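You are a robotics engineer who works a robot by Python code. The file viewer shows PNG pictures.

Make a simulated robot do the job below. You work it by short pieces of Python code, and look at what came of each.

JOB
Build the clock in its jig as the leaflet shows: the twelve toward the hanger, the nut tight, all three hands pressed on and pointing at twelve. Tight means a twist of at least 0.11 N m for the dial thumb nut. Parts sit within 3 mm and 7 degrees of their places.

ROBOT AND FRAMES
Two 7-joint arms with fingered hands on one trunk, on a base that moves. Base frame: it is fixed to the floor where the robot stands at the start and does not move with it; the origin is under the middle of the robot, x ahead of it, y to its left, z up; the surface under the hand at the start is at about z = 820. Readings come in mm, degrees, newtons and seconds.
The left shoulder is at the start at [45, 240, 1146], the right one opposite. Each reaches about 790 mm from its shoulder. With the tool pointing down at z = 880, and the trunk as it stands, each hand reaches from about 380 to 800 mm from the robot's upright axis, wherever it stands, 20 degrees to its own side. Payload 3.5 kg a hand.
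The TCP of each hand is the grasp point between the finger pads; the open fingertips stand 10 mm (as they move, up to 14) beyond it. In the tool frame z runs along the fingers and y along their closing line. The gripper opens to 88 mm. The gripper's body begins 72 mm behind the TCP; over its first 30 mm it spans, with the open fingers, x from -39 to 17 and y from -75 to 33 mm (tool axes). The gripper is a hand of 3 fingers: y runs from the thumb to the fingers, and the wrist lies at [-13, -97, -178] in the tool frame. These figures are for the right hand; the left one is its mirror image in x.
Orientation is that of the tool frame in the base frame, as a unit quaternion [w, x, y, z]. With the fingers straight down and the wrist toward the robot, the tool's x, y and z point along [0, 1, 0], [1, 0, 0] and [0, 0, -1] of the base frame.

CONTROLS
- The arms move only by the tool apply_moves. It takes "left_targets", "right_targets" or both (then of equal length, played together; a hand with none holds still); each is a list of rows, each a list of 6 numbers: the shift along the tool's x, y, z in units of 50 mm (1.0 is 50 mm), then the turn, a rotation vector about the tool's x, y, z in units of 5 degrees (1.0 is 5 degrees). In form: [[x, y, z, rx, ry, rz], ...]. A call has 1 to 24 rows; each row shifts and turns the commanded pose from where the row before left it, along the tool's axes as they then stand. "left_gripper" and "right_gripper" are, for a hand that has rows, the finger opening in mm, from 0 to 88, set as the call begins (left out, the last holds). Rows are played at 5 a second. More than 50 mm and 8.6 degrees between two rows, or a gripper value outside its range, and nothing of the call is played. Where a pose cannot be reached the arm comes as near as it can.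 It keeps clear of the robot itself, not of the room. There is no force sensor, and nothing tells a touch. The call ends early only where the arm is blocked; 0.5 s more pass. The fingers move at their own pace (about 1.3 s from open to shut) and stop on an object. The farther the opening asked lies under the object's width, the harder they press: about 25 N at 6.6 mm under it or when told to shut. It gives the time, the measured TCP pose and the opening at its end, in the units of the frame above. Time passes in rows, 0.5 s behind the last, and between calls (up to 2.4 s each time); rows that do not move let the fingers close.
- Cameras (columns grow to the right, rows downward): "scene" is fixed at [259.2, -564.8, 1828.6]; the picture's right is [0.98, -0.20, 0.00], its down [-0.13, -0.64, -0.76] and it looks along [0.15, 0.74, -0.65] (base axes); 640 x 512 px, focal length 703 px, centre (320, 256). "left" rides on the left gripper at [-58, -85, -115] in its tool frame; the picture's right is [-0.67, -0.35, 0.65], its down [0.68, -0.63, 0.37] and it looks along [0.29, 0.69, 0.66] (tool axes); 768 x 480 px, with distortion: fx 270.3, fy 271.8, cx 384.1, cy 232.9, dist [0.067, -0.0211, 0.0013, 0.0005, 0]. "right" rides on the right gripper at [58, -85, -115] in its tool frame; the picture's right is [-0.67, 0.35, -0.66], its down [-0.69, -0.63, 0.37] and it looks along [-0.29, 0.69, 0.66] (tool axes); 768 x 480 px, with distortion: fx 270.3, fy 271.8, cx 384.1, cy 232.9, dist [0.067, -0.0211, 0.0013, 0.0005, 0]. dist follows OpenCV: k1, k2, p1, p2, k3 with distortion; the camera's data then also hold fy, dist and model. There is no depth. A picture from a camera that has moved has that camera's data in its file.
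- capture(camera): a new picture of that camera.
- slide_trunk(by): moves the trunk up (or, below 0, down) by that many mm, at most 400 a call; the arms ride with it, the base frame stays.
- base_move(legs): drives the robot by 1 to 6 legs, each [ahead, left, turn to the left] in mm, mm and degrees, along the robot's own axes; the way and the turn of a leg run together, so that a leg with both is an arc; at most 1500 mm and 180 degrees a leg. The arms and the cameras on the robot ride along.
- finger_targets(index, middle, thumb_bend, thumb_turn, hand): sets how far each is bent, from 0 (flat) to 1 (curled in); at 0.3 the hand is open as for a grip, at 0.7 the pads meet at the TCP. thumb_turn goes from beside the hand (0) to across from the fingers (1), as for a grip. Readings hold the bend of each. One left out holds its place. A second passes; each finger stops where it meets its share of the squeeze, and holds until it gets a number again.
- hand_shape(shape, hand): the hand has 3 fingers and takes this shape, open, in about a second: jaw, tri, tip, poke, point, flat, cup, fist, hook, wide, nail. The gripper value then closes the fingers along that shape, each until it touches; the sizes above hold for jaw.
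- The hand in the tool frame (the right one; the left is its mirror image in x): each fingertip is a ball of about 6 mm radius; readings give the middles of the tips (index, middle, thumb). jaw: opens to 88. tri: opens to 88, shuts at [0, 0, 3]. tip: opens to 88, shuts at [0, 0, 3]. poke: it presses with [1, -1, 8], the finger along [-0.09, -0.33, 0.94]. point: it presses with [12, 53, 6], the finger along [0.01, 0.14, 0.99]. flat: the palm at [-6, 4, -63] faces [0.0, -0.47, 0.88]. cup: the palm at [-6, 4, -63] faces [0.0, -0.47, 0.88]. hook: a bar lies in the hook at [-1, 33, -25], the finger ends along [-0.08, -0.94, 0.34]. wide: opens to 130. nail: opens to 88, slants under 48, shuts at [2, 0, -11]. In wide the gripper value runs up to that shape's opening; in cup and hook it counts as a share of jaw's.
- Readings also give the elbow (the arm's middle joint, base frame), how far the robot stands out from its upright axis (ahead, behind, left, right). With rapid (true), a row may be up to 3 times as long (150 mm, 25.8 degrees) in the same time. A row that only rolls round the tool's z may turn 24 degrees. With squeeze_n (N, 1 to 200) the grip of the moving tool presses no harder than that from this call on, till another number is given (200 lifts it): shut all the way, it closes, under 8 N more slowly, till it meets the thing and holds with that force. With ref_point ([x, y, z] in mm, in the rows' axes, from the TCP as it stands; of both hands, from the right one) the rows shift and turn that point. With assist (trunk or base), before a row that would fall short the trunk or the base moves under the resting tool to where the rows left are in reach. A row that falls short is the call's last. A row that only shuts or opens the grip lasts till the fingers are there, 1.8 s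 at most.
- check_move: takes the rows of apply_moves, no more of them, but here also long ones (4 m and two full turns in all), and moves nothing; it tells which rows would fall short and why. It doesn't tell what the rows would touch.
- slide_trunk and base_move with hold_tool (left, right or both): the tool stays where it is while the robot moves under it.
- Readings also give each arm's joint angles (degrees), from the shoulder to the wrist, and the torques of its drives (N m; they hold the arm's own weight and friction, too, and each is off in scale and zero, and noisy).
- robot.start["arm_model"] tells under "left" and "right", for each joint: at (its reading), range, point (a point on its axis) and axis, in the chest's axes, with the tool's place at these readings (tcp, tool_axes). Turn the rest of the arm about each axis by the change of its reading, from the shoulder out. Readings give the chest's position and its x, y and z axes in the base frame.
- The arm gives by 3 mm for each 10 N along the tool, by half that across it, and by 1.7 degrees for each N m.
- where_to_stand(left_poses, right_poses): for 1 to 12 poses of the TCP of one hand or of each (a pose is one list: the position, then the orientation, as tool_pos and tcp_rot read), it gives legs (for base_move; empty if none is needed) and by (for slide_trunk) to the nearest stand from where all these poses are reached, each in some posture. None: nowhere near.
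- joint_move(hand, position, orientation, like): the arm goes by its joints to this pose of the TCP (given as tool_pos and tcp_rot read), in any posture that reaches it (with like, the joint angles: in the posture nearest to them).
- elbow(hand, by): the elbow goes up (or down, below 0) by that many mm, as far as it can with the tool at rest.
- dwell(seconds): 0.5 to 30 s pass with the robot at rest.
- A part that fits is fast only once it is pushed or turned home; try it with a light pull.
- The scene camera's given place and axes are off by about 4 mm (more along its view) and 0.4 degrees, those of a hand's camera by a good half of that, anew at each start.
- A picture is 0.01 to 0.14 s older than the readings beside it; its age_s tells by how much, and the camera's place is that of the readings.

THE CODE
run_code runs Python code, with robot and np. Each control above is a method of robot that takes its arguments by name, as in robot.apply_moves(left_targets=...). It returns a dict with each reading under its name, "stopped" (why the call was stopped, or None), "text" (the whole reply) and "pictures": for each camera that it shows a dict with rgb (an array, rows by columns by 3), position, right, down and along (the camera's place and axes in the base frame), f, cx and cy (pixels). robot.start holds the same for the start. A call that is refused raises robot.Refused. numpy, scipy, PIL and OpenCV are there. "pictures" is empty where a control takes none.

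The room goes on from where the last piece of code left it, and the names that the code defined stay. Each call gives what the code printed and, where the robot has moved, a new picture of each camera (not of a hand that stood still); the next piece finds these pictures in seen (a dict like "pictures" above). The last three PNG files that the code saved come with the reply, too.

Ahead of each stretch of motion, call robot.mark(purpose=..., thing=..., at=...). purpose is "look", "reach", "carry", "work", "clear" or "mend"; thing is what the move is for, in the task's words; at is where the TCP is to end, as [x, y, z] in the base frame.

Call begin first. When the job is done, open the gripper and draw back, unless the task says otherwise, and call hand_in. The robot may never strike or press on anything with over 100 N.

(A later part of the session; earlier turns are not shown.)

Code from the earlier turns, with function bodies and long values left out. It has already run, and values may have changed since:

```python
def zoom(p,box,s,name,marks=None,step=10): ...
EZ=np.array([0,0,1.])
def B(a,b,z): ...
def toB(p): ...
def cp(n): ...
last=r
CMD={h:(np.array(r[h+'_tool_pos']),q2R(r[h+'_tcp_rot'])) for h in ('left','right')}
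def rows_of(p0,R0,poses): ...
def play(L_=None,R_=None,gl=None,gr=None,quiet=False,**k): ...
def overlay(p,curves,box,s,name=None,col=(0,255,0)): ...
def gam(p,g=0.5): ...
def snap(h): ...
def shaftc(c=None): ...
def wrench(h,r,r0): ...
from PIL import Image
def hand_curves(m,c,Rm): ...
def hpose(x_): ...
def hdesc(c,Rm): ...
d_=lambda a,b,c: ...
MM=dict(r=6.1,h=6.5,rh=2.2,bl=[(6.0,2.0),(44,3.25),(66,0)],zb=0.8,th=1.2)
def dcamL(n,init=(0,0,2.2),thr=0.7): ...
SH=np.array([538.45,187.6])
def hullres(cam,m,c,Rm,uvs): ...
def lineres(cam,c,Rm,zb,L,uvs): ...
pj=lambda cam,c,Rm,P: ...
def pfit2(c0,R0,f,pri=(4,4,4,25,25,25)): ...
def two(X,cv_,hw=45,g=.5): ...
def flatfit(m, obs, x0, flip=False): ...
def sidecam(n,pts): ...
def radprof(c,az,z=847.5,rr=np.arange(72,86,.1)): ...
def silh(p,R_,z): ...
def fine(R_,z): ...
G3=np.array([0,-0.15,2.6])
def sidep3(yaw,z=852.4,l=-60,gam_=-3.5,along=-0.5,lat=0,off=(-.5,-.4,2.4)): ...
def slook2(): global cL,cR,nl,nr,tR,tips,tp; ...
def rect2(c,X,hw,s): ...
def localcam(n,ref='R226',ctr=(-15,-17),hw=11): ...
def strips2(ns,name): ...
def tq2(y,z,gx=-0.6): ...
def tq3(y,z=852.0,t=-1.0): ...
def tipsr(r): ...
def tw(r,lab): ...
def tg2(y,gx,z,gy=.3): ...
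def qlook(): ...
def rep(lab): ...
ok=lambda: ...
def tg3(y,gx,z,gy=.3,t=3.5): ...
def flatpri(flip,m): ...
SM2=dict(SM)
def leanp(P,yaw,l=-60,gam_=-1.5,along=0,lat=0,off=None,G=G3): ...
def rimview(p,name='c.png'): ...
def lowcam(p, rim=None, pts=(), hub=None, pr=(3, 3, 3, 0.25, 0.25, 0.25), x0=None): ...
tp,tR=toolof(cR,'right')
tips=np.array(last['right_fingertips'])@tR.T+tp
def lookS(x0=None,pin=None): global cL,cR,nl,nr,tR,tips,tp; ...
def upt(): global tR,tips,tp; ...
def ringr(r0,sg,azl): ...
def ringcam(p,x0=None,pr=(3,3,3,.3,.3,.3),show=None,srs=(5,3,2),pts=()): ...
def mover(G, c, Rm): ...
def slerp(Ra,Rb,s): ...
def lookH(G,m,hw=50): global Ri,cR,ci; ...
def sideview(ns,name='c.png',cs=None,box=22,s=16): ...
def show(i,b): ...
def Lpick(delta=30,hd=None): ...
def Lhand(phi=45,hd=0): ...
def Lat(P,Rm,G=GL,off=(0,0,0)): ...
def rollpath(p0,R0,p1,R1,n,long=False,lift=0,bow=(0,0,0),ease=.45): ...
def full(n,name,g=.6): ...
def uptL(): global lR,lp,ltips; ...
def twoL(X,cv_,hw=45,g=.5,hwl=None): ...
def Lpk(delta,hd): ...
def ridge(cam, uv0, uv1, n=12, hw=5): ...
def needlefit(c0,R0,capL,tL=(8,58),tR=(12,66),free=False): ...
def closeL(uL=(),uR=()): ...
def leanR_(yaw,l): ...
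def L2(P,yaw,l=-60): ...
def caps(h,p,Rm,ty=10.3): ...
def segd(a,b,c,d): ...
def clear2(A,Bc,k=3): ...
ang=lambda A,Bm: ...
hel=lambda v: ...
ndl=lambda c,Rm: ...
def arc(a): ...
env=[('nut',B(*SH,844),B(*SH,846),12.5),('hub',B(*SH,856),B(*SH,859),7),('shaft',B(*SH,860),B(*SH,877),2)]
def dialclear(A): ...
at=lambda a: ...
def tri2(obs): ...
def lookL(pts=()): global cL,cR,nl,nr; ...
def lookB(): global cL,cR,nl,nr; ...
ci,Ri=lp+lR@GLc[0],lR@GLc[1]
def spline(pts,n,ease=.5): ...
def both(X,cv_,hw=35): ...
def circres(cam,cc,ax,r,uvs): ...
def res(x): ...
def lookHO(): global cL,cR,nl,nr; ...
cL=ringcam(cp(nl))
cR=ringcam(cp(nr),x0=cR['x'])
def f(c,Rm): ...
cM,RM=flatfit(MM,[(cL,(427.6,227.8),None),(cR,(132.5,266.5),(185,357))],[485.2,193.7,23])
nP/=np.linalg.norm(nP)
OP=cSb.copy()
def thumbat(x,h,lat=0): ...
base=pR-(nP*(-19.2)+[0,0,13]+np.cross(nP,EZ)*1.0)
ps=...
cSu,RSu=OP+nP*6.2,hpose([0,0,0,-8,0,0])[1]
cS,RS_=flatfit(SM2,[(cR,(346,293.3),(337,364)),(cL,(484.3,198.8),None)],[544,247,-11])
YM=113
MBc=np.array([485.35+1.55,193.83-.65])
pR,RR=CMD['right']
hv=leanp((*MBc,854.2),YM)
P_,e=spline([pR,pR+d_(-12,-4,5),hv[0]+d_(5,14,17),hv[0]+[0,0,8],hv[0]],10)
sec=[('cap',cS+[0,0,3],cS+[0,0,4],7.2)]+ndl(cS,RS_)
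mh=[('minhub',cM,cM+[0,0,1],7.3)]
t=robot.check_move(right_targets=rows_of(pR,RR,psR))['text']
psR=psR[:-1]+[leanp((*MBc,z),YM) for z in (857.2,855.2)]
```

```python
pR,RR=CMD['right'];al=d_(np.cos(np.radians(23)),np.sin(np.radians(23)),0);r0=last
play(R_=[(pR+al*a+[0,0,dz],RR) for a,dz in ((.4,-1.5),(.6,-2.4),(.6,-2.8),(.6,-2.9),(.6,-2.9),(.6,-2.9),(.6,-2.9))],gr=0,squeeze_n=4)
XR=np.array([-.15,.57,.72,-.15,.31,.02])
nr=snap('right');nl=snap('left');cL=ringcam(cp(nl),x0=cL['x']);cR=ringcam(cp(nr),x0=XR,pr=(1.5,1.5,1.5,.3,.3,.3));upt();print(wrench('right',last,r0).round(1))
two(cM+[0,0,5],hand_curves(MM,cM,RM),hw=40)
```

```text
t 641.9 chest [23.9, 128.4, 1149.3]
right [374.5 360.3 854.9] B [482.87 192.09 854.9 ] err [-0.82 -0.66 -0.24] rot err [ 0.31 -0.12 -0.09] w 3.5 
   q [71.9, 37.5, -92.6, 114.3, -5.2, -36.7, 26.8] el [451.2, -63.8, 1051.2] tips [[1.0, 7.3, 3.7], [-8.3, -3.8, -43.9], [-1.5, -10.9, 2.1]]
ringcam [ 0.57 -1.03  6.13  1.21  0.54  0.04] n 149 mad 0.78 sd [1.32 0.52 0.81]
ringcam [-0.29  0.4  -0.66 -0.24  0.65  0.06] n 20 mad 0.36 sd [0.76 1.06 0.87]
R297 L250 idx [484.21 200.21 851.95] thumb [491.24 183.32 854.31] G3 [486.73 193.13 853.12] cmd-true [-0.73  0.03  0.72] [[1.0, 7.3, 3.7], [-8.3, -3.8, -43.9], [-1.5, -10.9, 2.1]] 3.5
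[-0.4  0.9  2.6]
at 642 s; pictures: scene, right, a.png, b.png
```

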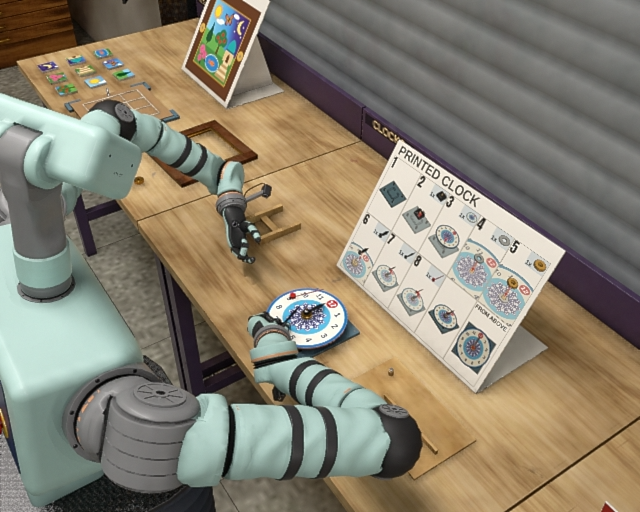

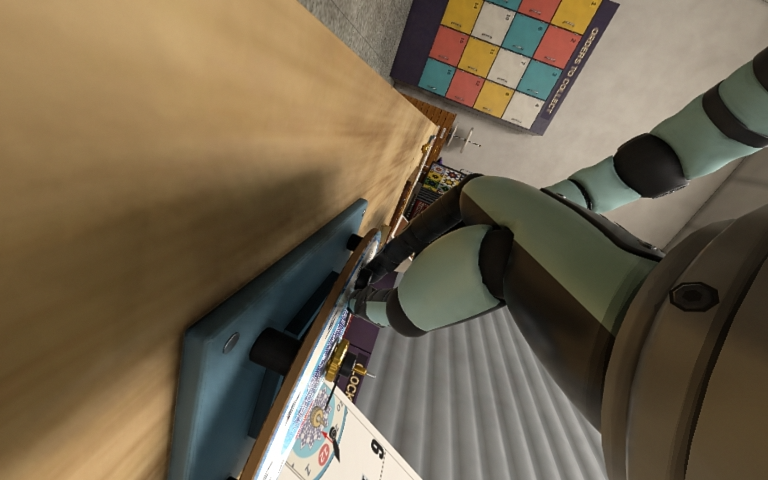

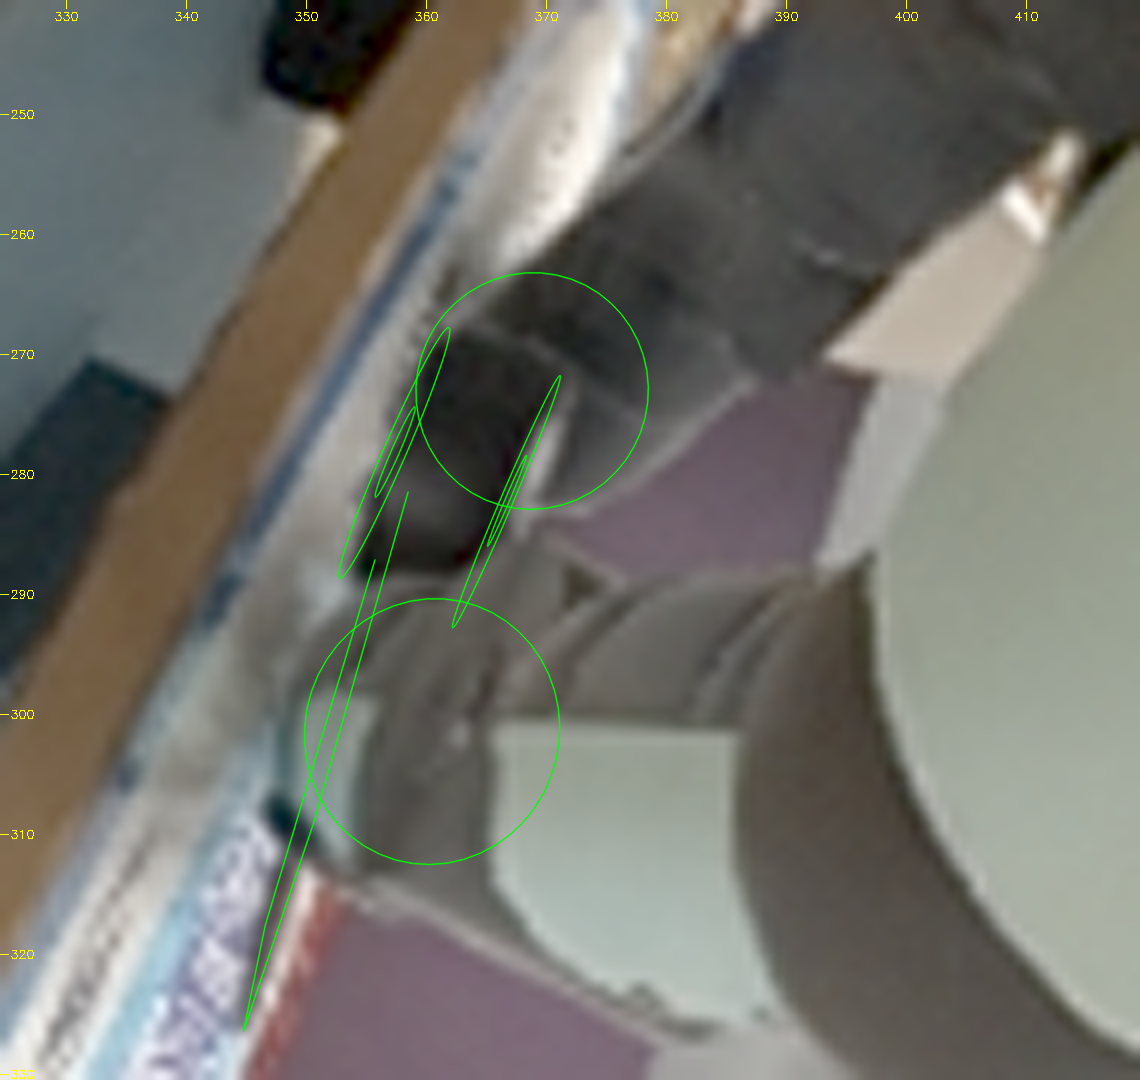

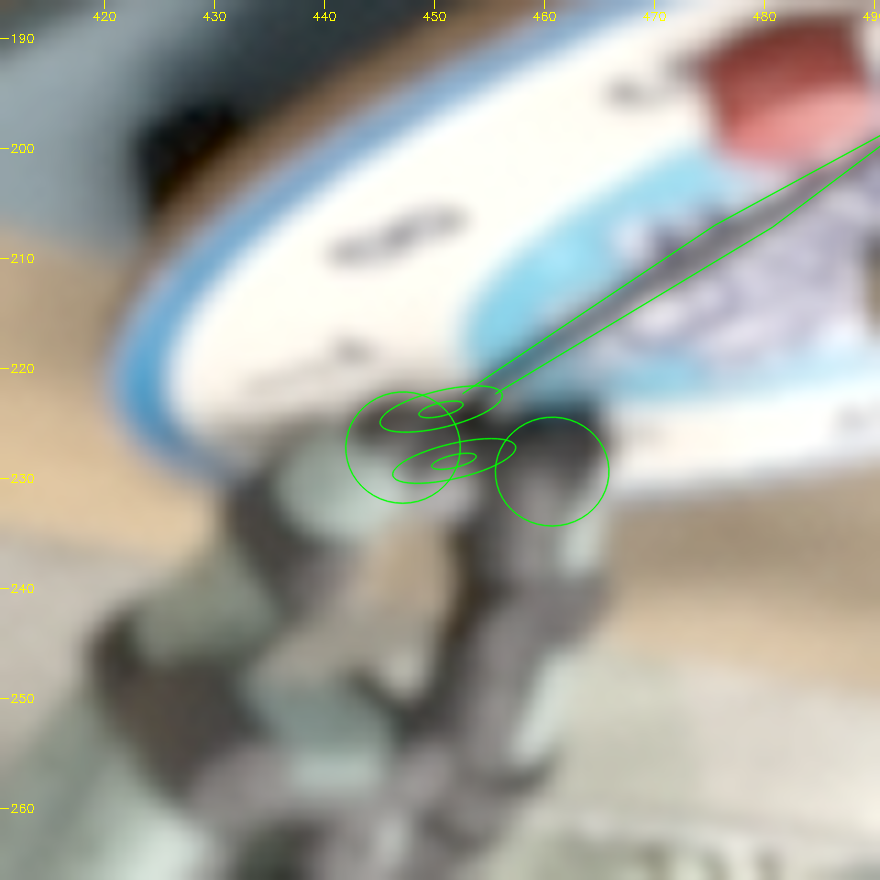

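```python
pR,RR=CMD['right']
robot.mark(purpose='carry',thing='minute hand',at=list(leanp((*SH,886),89)[0]))
play(R_=[(pR+[0,0,dz],RR) for dz in (1.2,3,6,10)])
nr=snap('right');nl=snap('left');cL=ringcam(cp(nl),x0=cL['x']);cR=ringcam(cp(nr));upt()
ci=cM+[0,0,toB(tp+tR@G3)[2]-853.1]
two(ci+[0,0,4]+RM[:,0]*4,hand_curves(MM,ci,RM),hw=42)
```

```text
t 643.0 chest [24.3, 128.7, 1149.3]
right [376.  360.1 862.6] B [484.19 191.34 862.6 ] err [ 0.68 -0.86 -2.54] rot err [ 0.07 -0.22 -0.1 ] w 4.7 
   q [73.2, 38.0, -92.6, 115.6, -3.4, -37.5, 26.7] el [453.5, -60.8, 1058.9] tips [[1.3, 7.0, 3.1], [-7.7, -2.5, -45.3], [0.3, -11.4, 3.0]]
ringcam [-0.19 -0.5   5.52  1.02  0.02 -0.  ] n 147 mad 0.51 sd [1.3  0.46 0.75]
ringcam [ 1.31  1.85 -0.99  0.05  0.17  0.01] n 104 mad 0.38 sd [0.71 0.95 0.29]
R298 L251 idx [484.29 200.74 859.88] thumb [491.83 183.94 860.29] G3 [487.28 194.21 861.06] cmd-true [-1.28 -1.04  2.78] [[1.3, 7.0, 3.1], [-7.7, -2.5, -45.3], [0.3, -11.4, 3.0]] 4.7
at 643 s; pictures: scene, right, a.png, b.png
```

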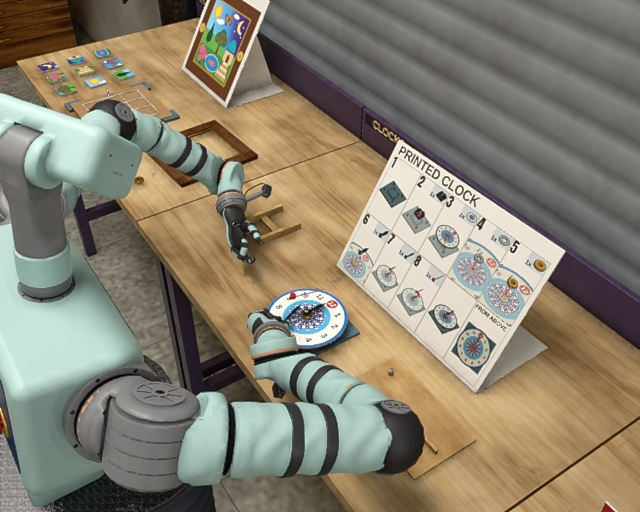

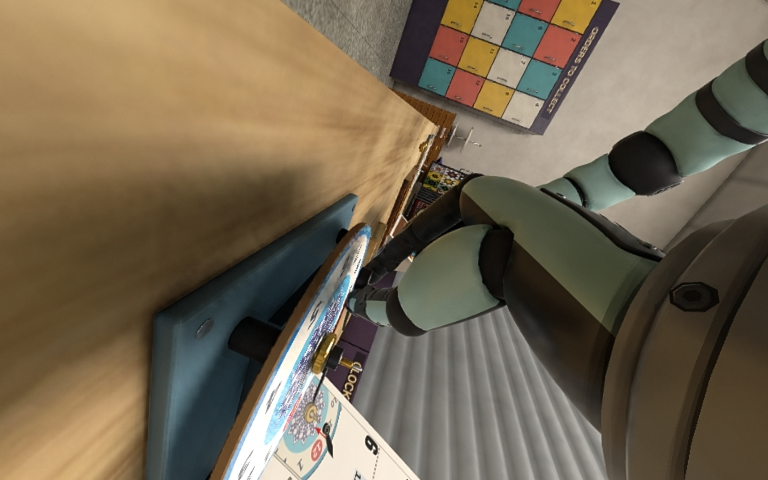

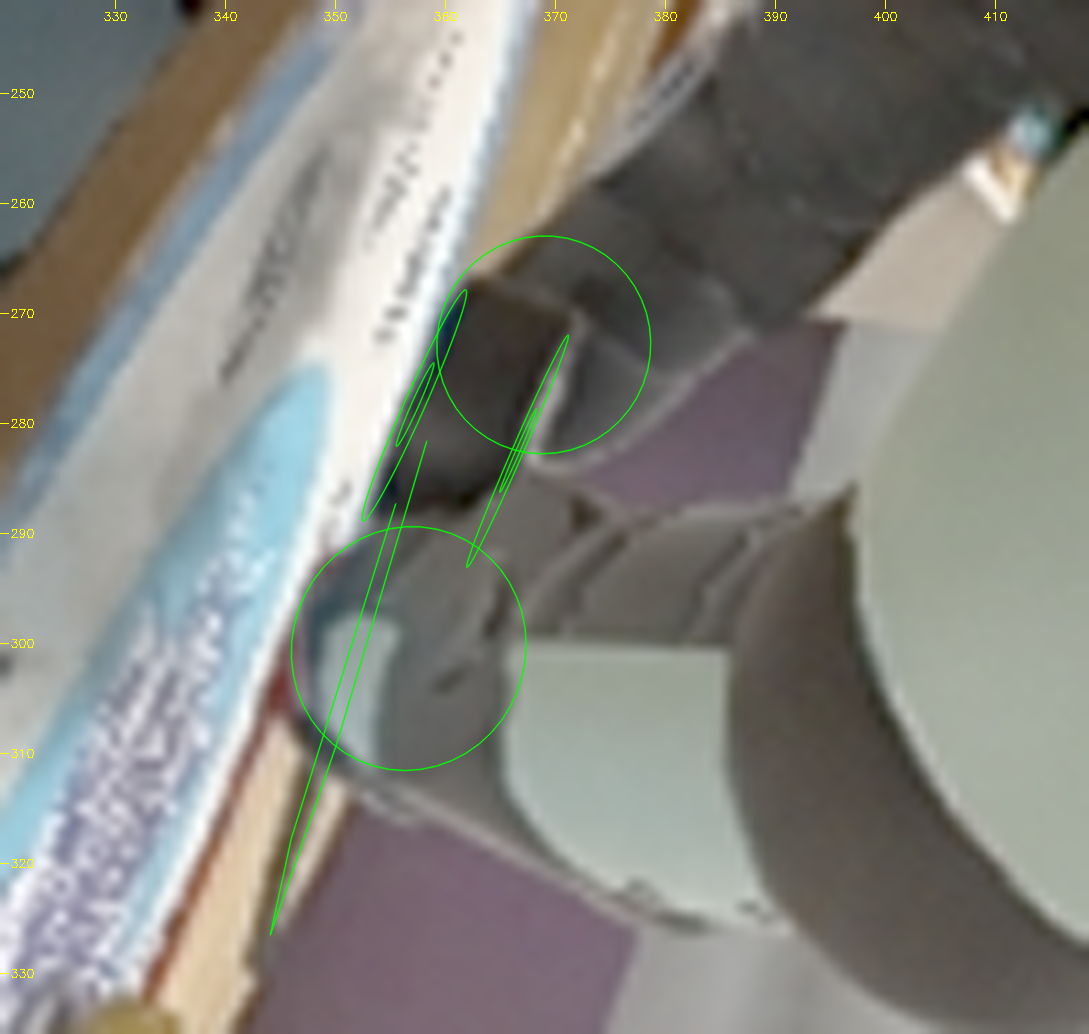

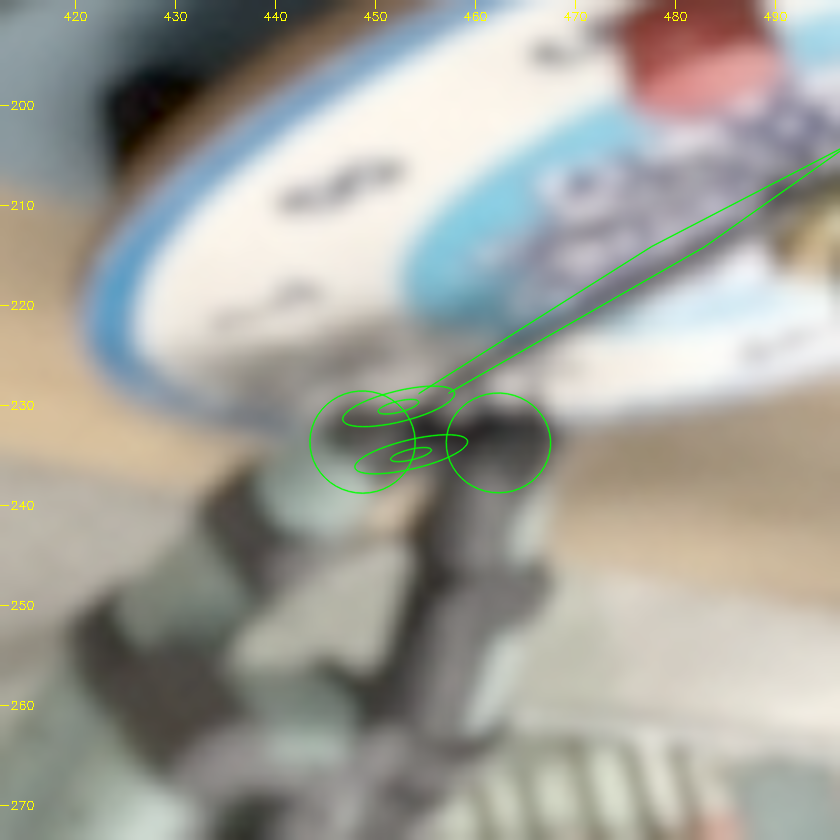

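```python
Image.fromarray(zoom(gam(cR,.4),(330,255,385,345),11,None)).save('a.png')
Image.fromarray(zoom(gam(cL,.7),(435,190,520,250),12,None)).save('b.png')
print(pj(cL,ci,RM,[66,0,.8]),pj(cR,ci,RM,[66,0,.8]))
```

```text
[497.65 203.81] [344.08 326.49]
at 643 s; pictures: a.png, b.png
```

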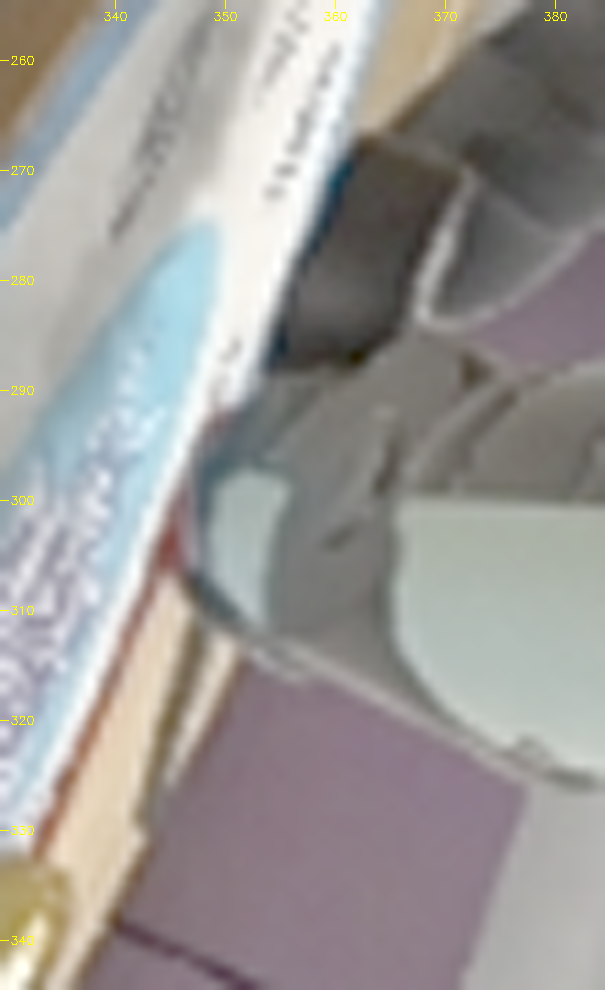

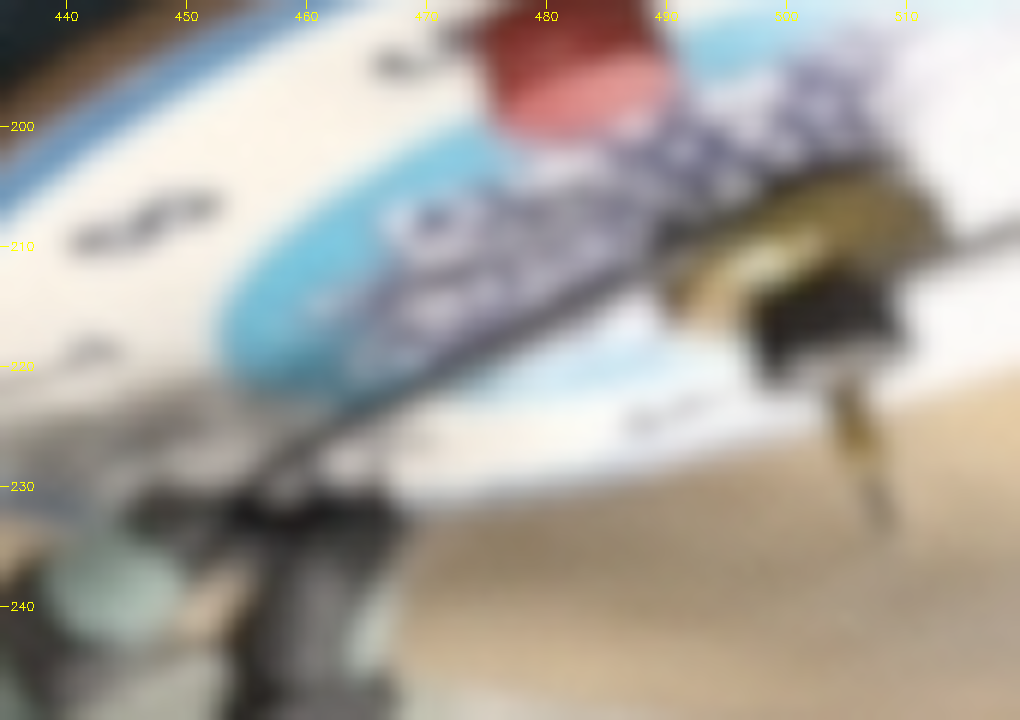

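```python
mid=tp+tR@np.array([.5,-1.5,3.0])
def f(c,Rm):
    return np.r_[hullres(cR,MM,c,Rm,[(362.2,266.6),(358,275.5),(353.7,286),(367,268.2),(372.3,270.7),(370.8,277),(368.6,283)])/.4,(pj(cR,c,Rm,[66,0,.8])-[342,330.8])/1.,lineres(cR,c,Rm,.8,62,np.array([(347.5,312),(344.8,321)]))/.6,
      lineres(cL,c,Rm,.8,62,np.array([(463,224.2),(476,217),(486,211.5)]))/.7,toB(c+Rm[:,2]*5.-mid)/[1,.8,1.2]]
c1,R1=pfit2(ci,RM,f)
print('tips in hub frame',((tips-c1)@R1).round(1))
GMt=(tR.T@(c1-tp),tR.T@R1)
two(c1+R1[:,0]*12,hand_curves(MM,c1,R1),hw=45)
mv=mover(GMt,c1,R1);Rg=hpose([0,0,0,.5,0,0])[1]
P0=toB(c1);P_,e=spline([P0,P0+[3,-.3,12],np.r_[SH[0]-22,189,883],np.r_[SH,882.5]],10)
ps=[mv(P,slerp(R1,Rg,min(1,x*1.1))) for P,x in zip(P_,e)]
blade=lambda c,Rm:[('blade',c+Rm@[6,0,.8],c+Rm@[66,0,.8],3.3),('hub',c+Rm[:,2]*2,c+Rm[:,2]*3,6.5)]
for P,x,(p_,R_) in zip(P_,e,ps):print(P.round(),clear2(blade(B(*P),slerp(R1,Rg,min(1,x*1.1)))+caps('right',p_-d_(-1,-1,2.7),R_,9.5),env+sec,2))
print(hel(ps[-1][1][:,1]),hel(ps[-1][1][:,2]),robot.check_move(right_targets=rows_of(*CMD['right'],ps))['text'][:40])
```

```text
foot [485.07 194.35 855.83] heading 20.7 blade rise -0.7 axis [ 0.04 -0.07  1.  ] 
  sd [0.3 1.4 0.2 1.6 1.6 0.8] res [ 3.1 -0.3  0.  -0.4  0.3  0.1  1.9 -0.5 -0.5  0.5 -0.2 -0.8 -0.5 -0.3 -2.6  1.2  0.3]
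tips in hub frame [[  1.5   6.5   3.6]
 [-35.9  -2.8  35.6]
 [  2.6 -11.8   5.4]]
[486. 194. 860.] blade-nut 12.0 blade-hub 13.5
[487. 194. 866.] blade-hub 12.4 blade-nut 13.7
[491. 194. 872.] blade-hub 12.0 blade-shaft 12.8
[497. 192. 877.] blade-shaft 8.3 blade-hub 12.3
[504. 191. 880.] blade-shaft 4.4 blade-hub 13.3
[513. 189. 883.] blade-shaft 2.6 blade-hub 14.4
[521. 188. 883.] blade-shaft 2.2 hub-shaft 10.5
[528. 188. 883.] blade-shaft 1.9 hub-shaft 4.5
[534. 188. 883.] hub-shaft 0.4 blade-shaft 1.6
[538. 188. 882.] hub-shaft -1.0 blade-shaft 3.4
(93, -3) (1, -29) every row is in reach
right fingertips a
at 643 s; pictures: scene, a.png, b.png
```

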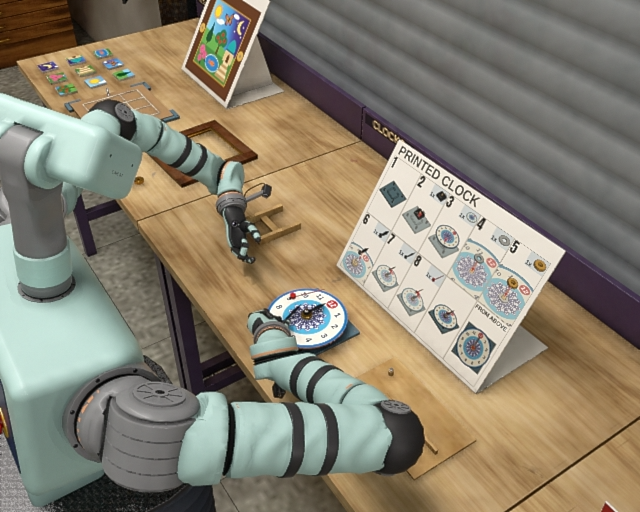

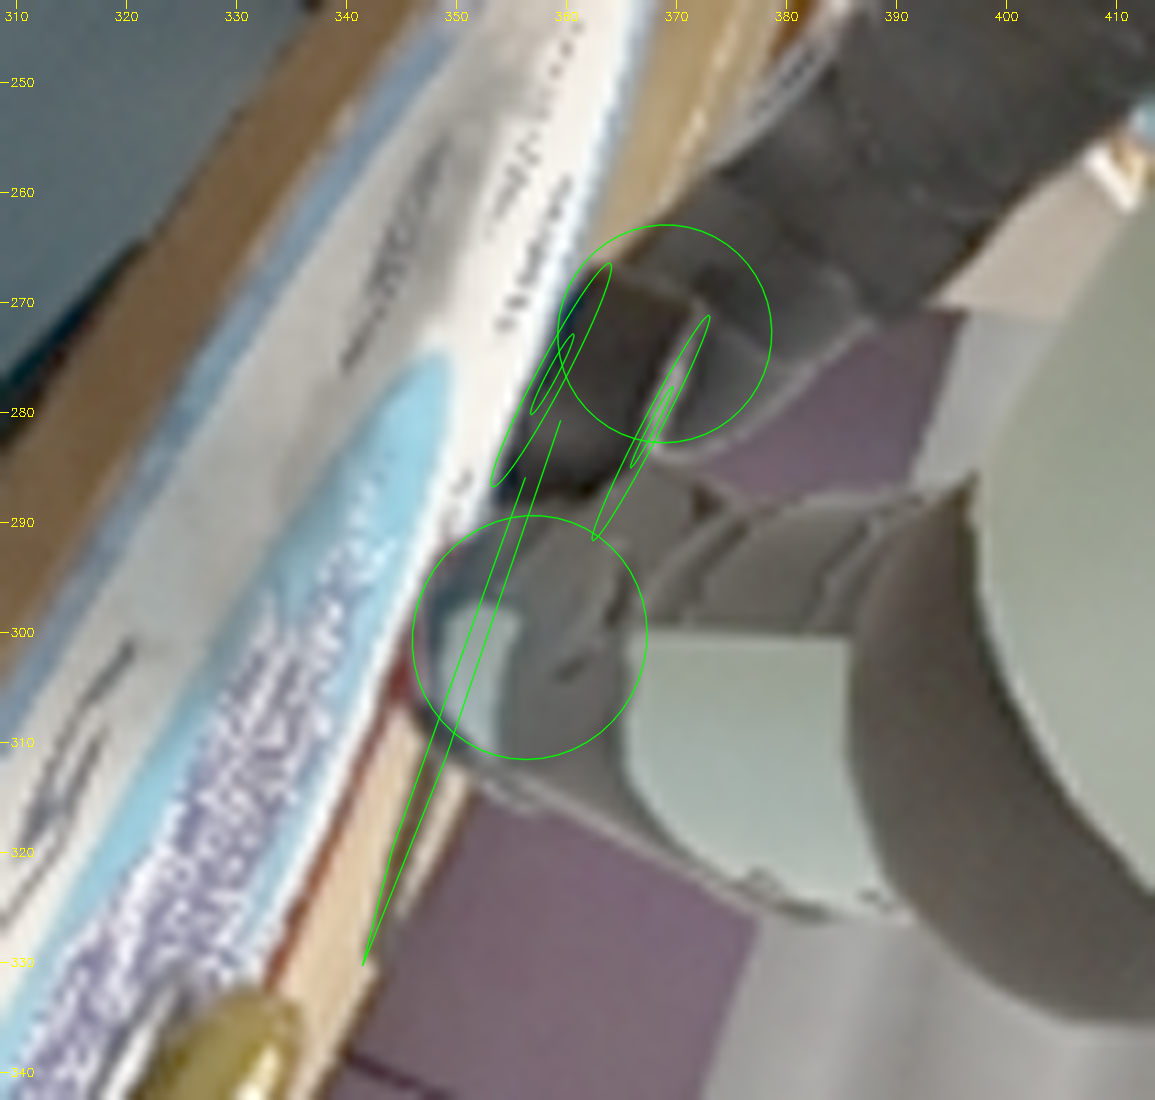

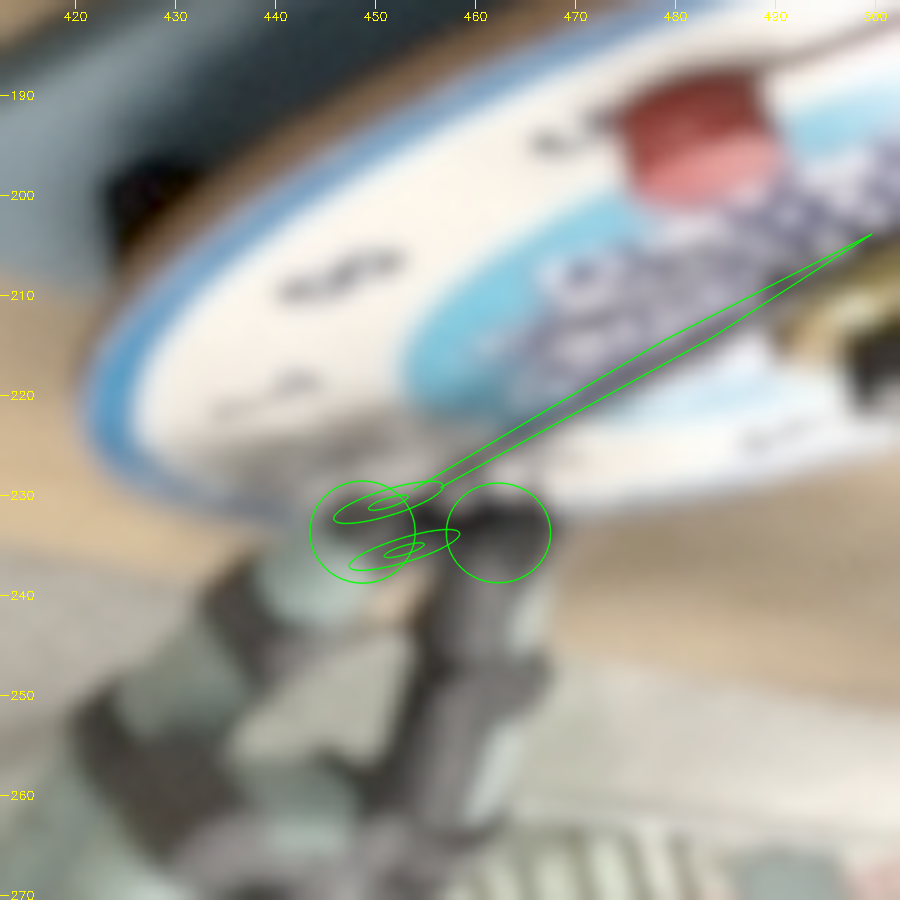

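```python
P_,e=spline([P0,P0+[3,-.3,13],np.r_[SH[0]-22,189,884.5],np.r_[SH+[0,.5],883.5]],11)
R1s=slerp(R1,hpose([0,0,0,20.7,0,0])[1],.5);GMt=(tR.T@(c1-tp),tR.T@R1s);mv=mover(GMt,c1,R1s)
psR=[mv(P,slerp(R1s,Rg,min(1,x*1.1))) for P,x in zip(P_,e)]
pL,RL=CMD['left'];RV=Lpk(30,180);pV=B(525,270,942)
psL,an,_=rollpath(pL,RL,pV,RV,10,ease=.5);psL.append(psL[-1]);print(an)
print([clear2(caps('left',*a,21),caps('right',*b,10),1) for a,b in zip(psL[4::2],psR[4::2])])
print('vs second pick',clear2(caps('left',pV,RV,21),caps('right',*leanp((544.5,247,862),85),20),2))
t=robot.check_move(left_targets=rows_of(pL,RL,psL),right_targets=rows_of(*CMD['right'],psR))['text'];print(t[:60])
if t.startswith('every'):
    robot.mark(purpose='carry',thing='minute hand',at=list(psR[-1][0]))
    play(L_=psL,R_=psR)
    def lookT(G,m,hw=40):
        global nr,nl,cL,cR,ci,Ri
        nr=snap('right');nl=snap('left');cL=ringcam(cp(nl));cR=ringcam(cp(nr));upt();ci,Ri=tp+tR@G[0],tR@G[1];print(hdesc(ci,Ri))
        two(ci+Ri[:,0]*6,hand_curves(m,ci,Ri)+shaftc(SH),hw=hw)
    lookT(GMt,MM,45)
```

```text
52.146769549583496
['it-i2 95.1', 'it-i1 77.1', 'tt-m1 60.2', 'tt-m1 52.8']
vs second pick it-m1 17.6 it-m2 21.7
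every row is in reach
left fingertips at the last pose, as n
t 645.7 chest [24.5, 128.6, 1149.3]
left [384.6 446.3 941. ] B [524.72 267.9  941.  ] err [ 0.53 -2.05 -1.  ] rot err [-0.16 -0.11 -0.18] w 30.2 
   q [119.0, 68.2, -129.1, 109.4, -56.6, 42.6, -72.3] el [111.1, 610.7, 1288.0] tips [[-0.7, 21.0, 2.8], [7.4, -3.0, -39.6], [-0.2, -21.3, 2.0]]
right [427.4 373.7 891.8] B [536.92 184.51 891.8 ] err [ 0.73 -1.76 -1.04] rot err [ 0.2  -0.3   0.07] w 4.5 
   q [75.7, 32.4, -87.4, 113.0, 14.3, -63.3, 32.9] el [453.0, -29.7, 1062.2] tips [[1.3, 7.0, 3.1], [-7.7, -2.5, -45.3], [-0.4, -10.4, 3.1]]
ringcam [-0.1   0.74 -1.52 -0.09 -0.11 -0.01] n 259 mad 1.16 sd [1.05 0.64 0.64]
ringcam [-0.33  1.83 -0.85 -0.02  0.06  0.04] n 255 mad 0.34 sd [0.46 0.63 0.11]
R299 L252 idx [539.51 193.58 887.72] thumb [541.21 176.26 889.4 ] G3 [540.07 186.47 889.18] cmd-true [-0.9  -0.11  2.38] [[1.3, 7.0, 3.1], [-7.7, -2.5, -45.3], [-0.4, -10.4, 3.1]] 4.5
foot [538.09 187.16 883.89] heading 0.6 blade rise 0.2 axis [-0.  0.  1.]
at 646 s; pictures: scene, right, left, a.png, b.png
```

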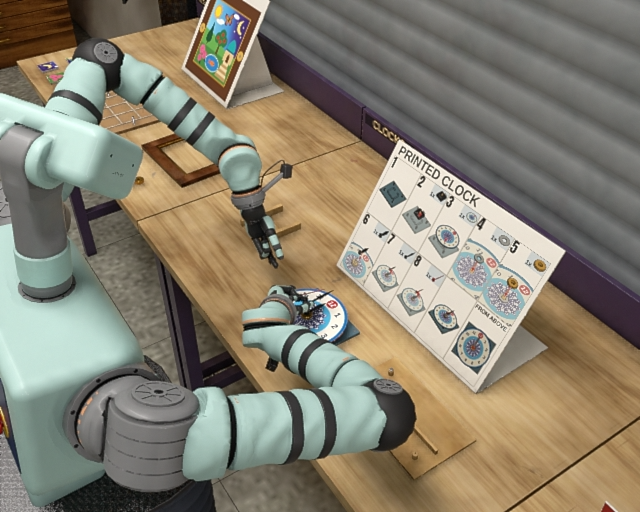

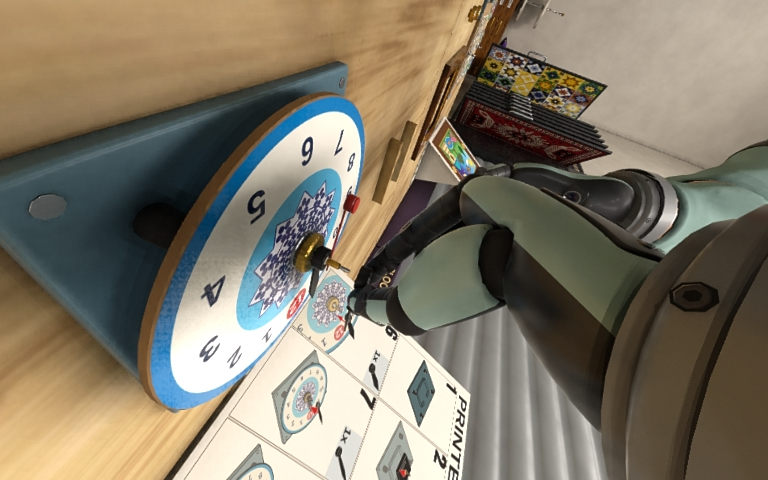

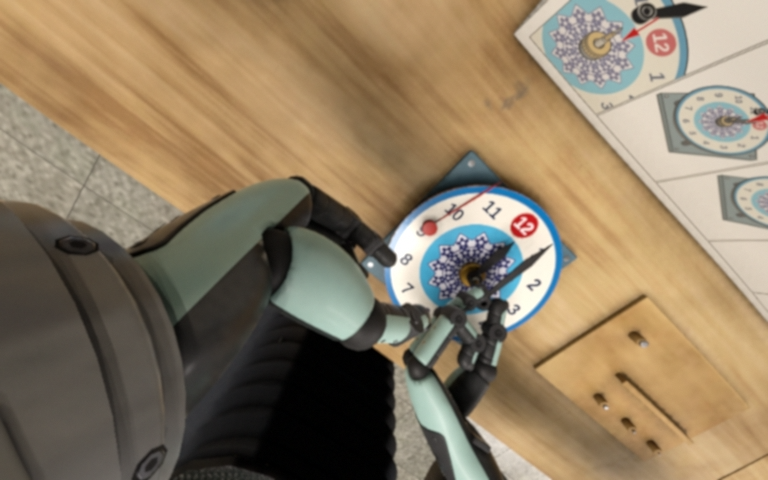

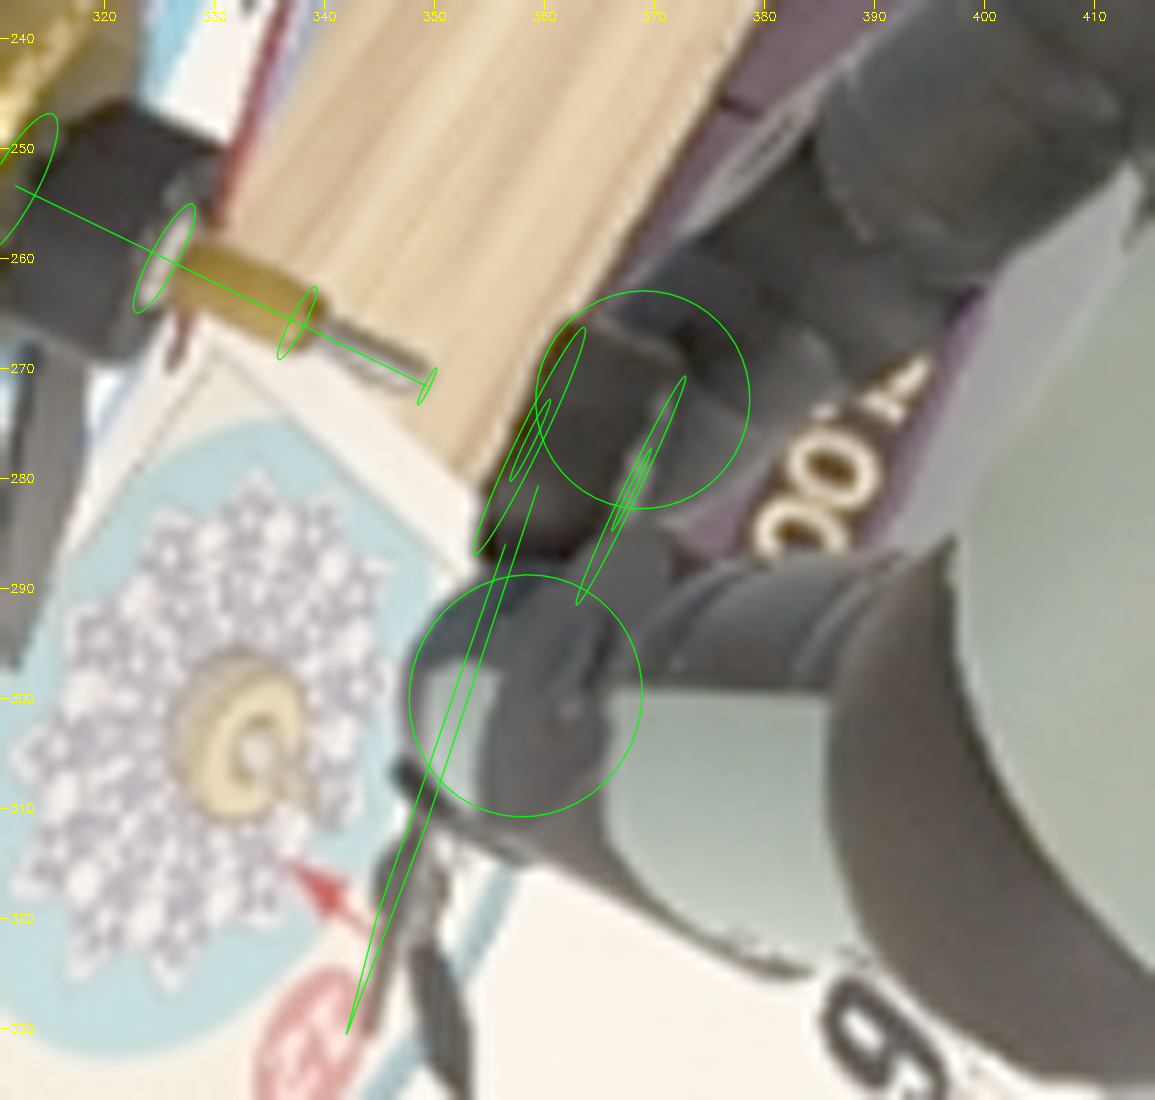

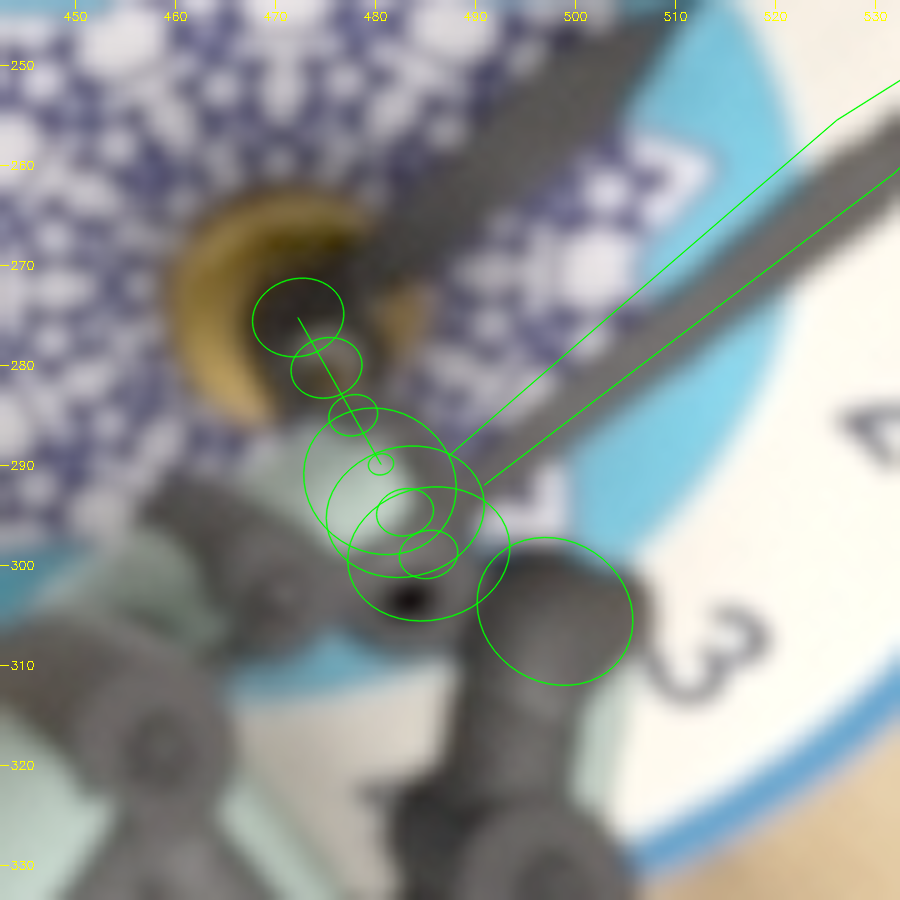

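```python
cL=dcamL(nl,init=(0,-1,1));print(toB(cL['position']))
Image.fromarray(overlay(gam(cL,.6),shaftc(SH),(460,235,560,320),10)).save('a.png')
Image.fromarray(zoom(gam(cR,.35),(335,255,385,340),11,None)).save('b.png')
```

```text
L252 dial at [538.11 186.77 848.32] [-0.07 -0.17  0.21] n 12 rms 0.21
[ 582.22  325.32 1071.49]
at 646 s; pictures: a.png, b.png
```

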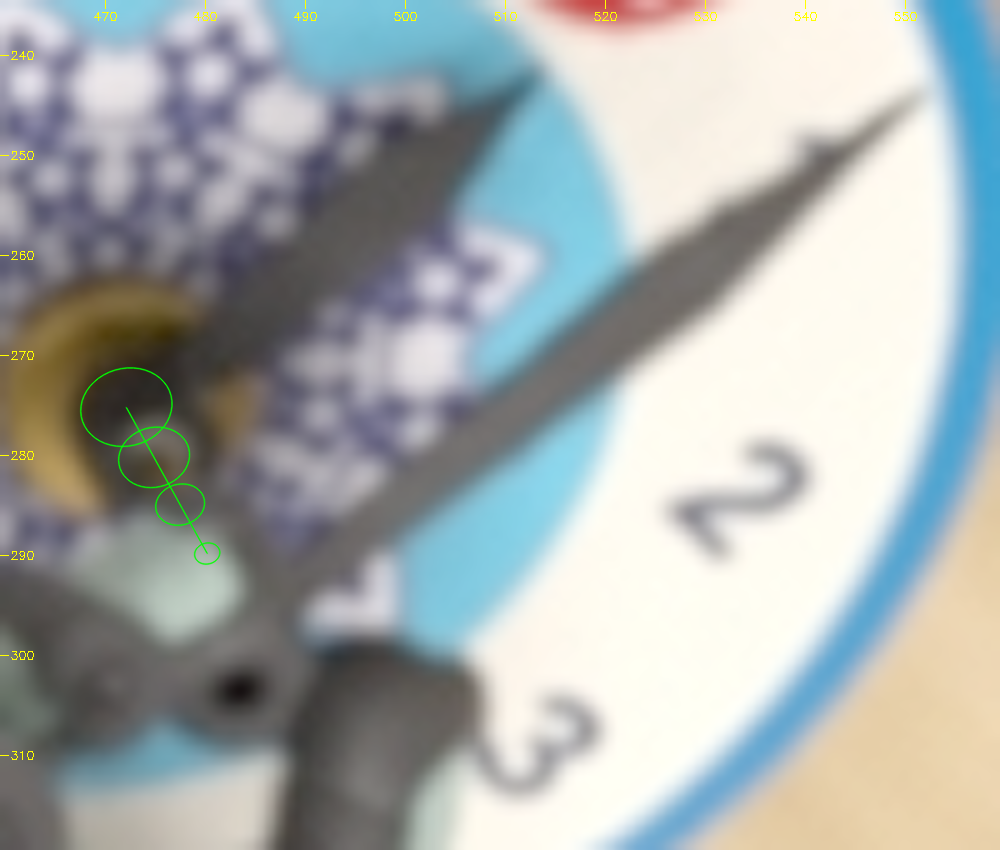

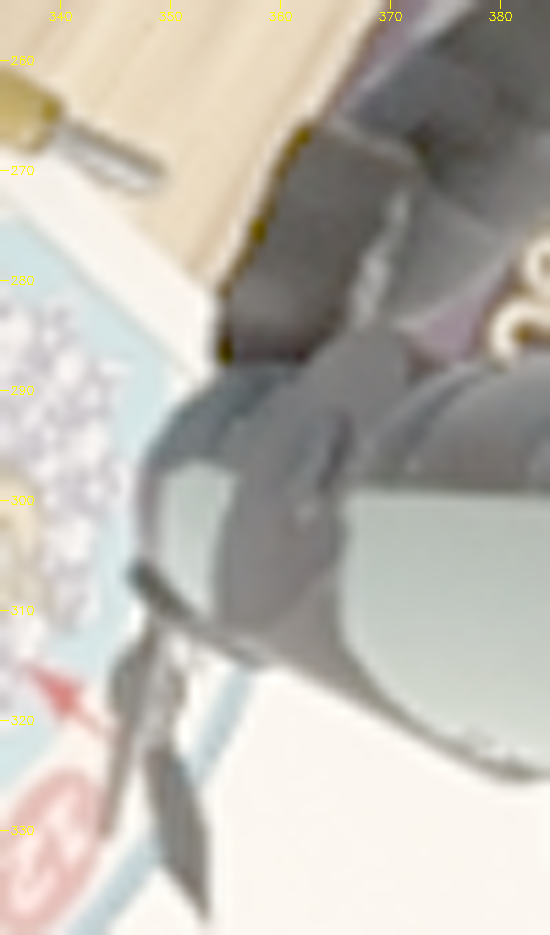

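```python
cR=ringcam(cp(nr),pts=[(B(*SH,877.9),np.array((349.3,270.8))),(B(*SH,871.4),np.array((338.7,265.6)))]);upt()
def f(c,Rm):
    return np.r_[hullres(cR,MM,c,Rm,[(362.4,265.9),(357.5,276),(354,286),(367,267.3),(372.1,269.8),(371,276),(369.3,282)])/.4,circres(cR,c+Rm[:,2]*5.6,Rm[:,2],6.1,[(368.4,274.5),(366.5,281)])/.5,(pj(cR,c,Rm,[66,0,.8])-[343.9,330.8])/1.,lineres(cR,c,Rm,.8,62,np.array([(348,313),(345.8,322)]))/.6,
      (pj(cL,c,Rm,[0,0,5.6])-[483.3,303.4])/.5,(pj(cL,c,Rm,[66,0,.8])-[553,243])/1.,lineres(cL,c,Rm,.8,62,np.array([(497,286.3),(515,272.5),(530,260.8)]))/.5]
c1,R1=pfit2(ci,Ri,f)
print('tips in hub frame',((tips-c1)@R1).round(1))
GMt=(tR.T@(c1-tp),tR.T@R1)
two(c1+R1[:,0]*12,hand_curves(MM,c1,R1)+shaftc(SH),hw=45)
```

```text
ringcam [-0.32  1.83 -0.86 -0.01  0.06  0.03] n 255 mad 0.35 sd [0.46 0.63 0.11]
R299 L252 idx [539.52 193.58 887.72] thumb [541.22 176.26 889.4 ] G3 [540.08 186.46 889.18] cmd-true [-0.91 -0.1   2.38] [[1.3, 7.0, 3.1], [-7.7, -2.5, -45.3], [-0.4, -10.4, 3.1]] 4.5
foot [534.84 185.11 884.  ] heading 1.0 blade rise 1.2 axis [-0.02 -0.01  1.  ] 
  sd [0.3 0.4 0.1 1.7 0.8 0.5] res [ 1.3 -1.1 -0.4 -0.8 -0.4  0.4  2.7  2.5  0.2 -0.7  0.5  1.2  0.3  0.2 -0.5 -0.5 -0.1 -1.  -0.   0.3]
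tips in hub frame [[  4.9   8.4   3.6]
 [-31.8  -1.7  36.2]
 [  6.3  -8.9   5.3]]
at 646 s; pictures: a.png, b.png
```

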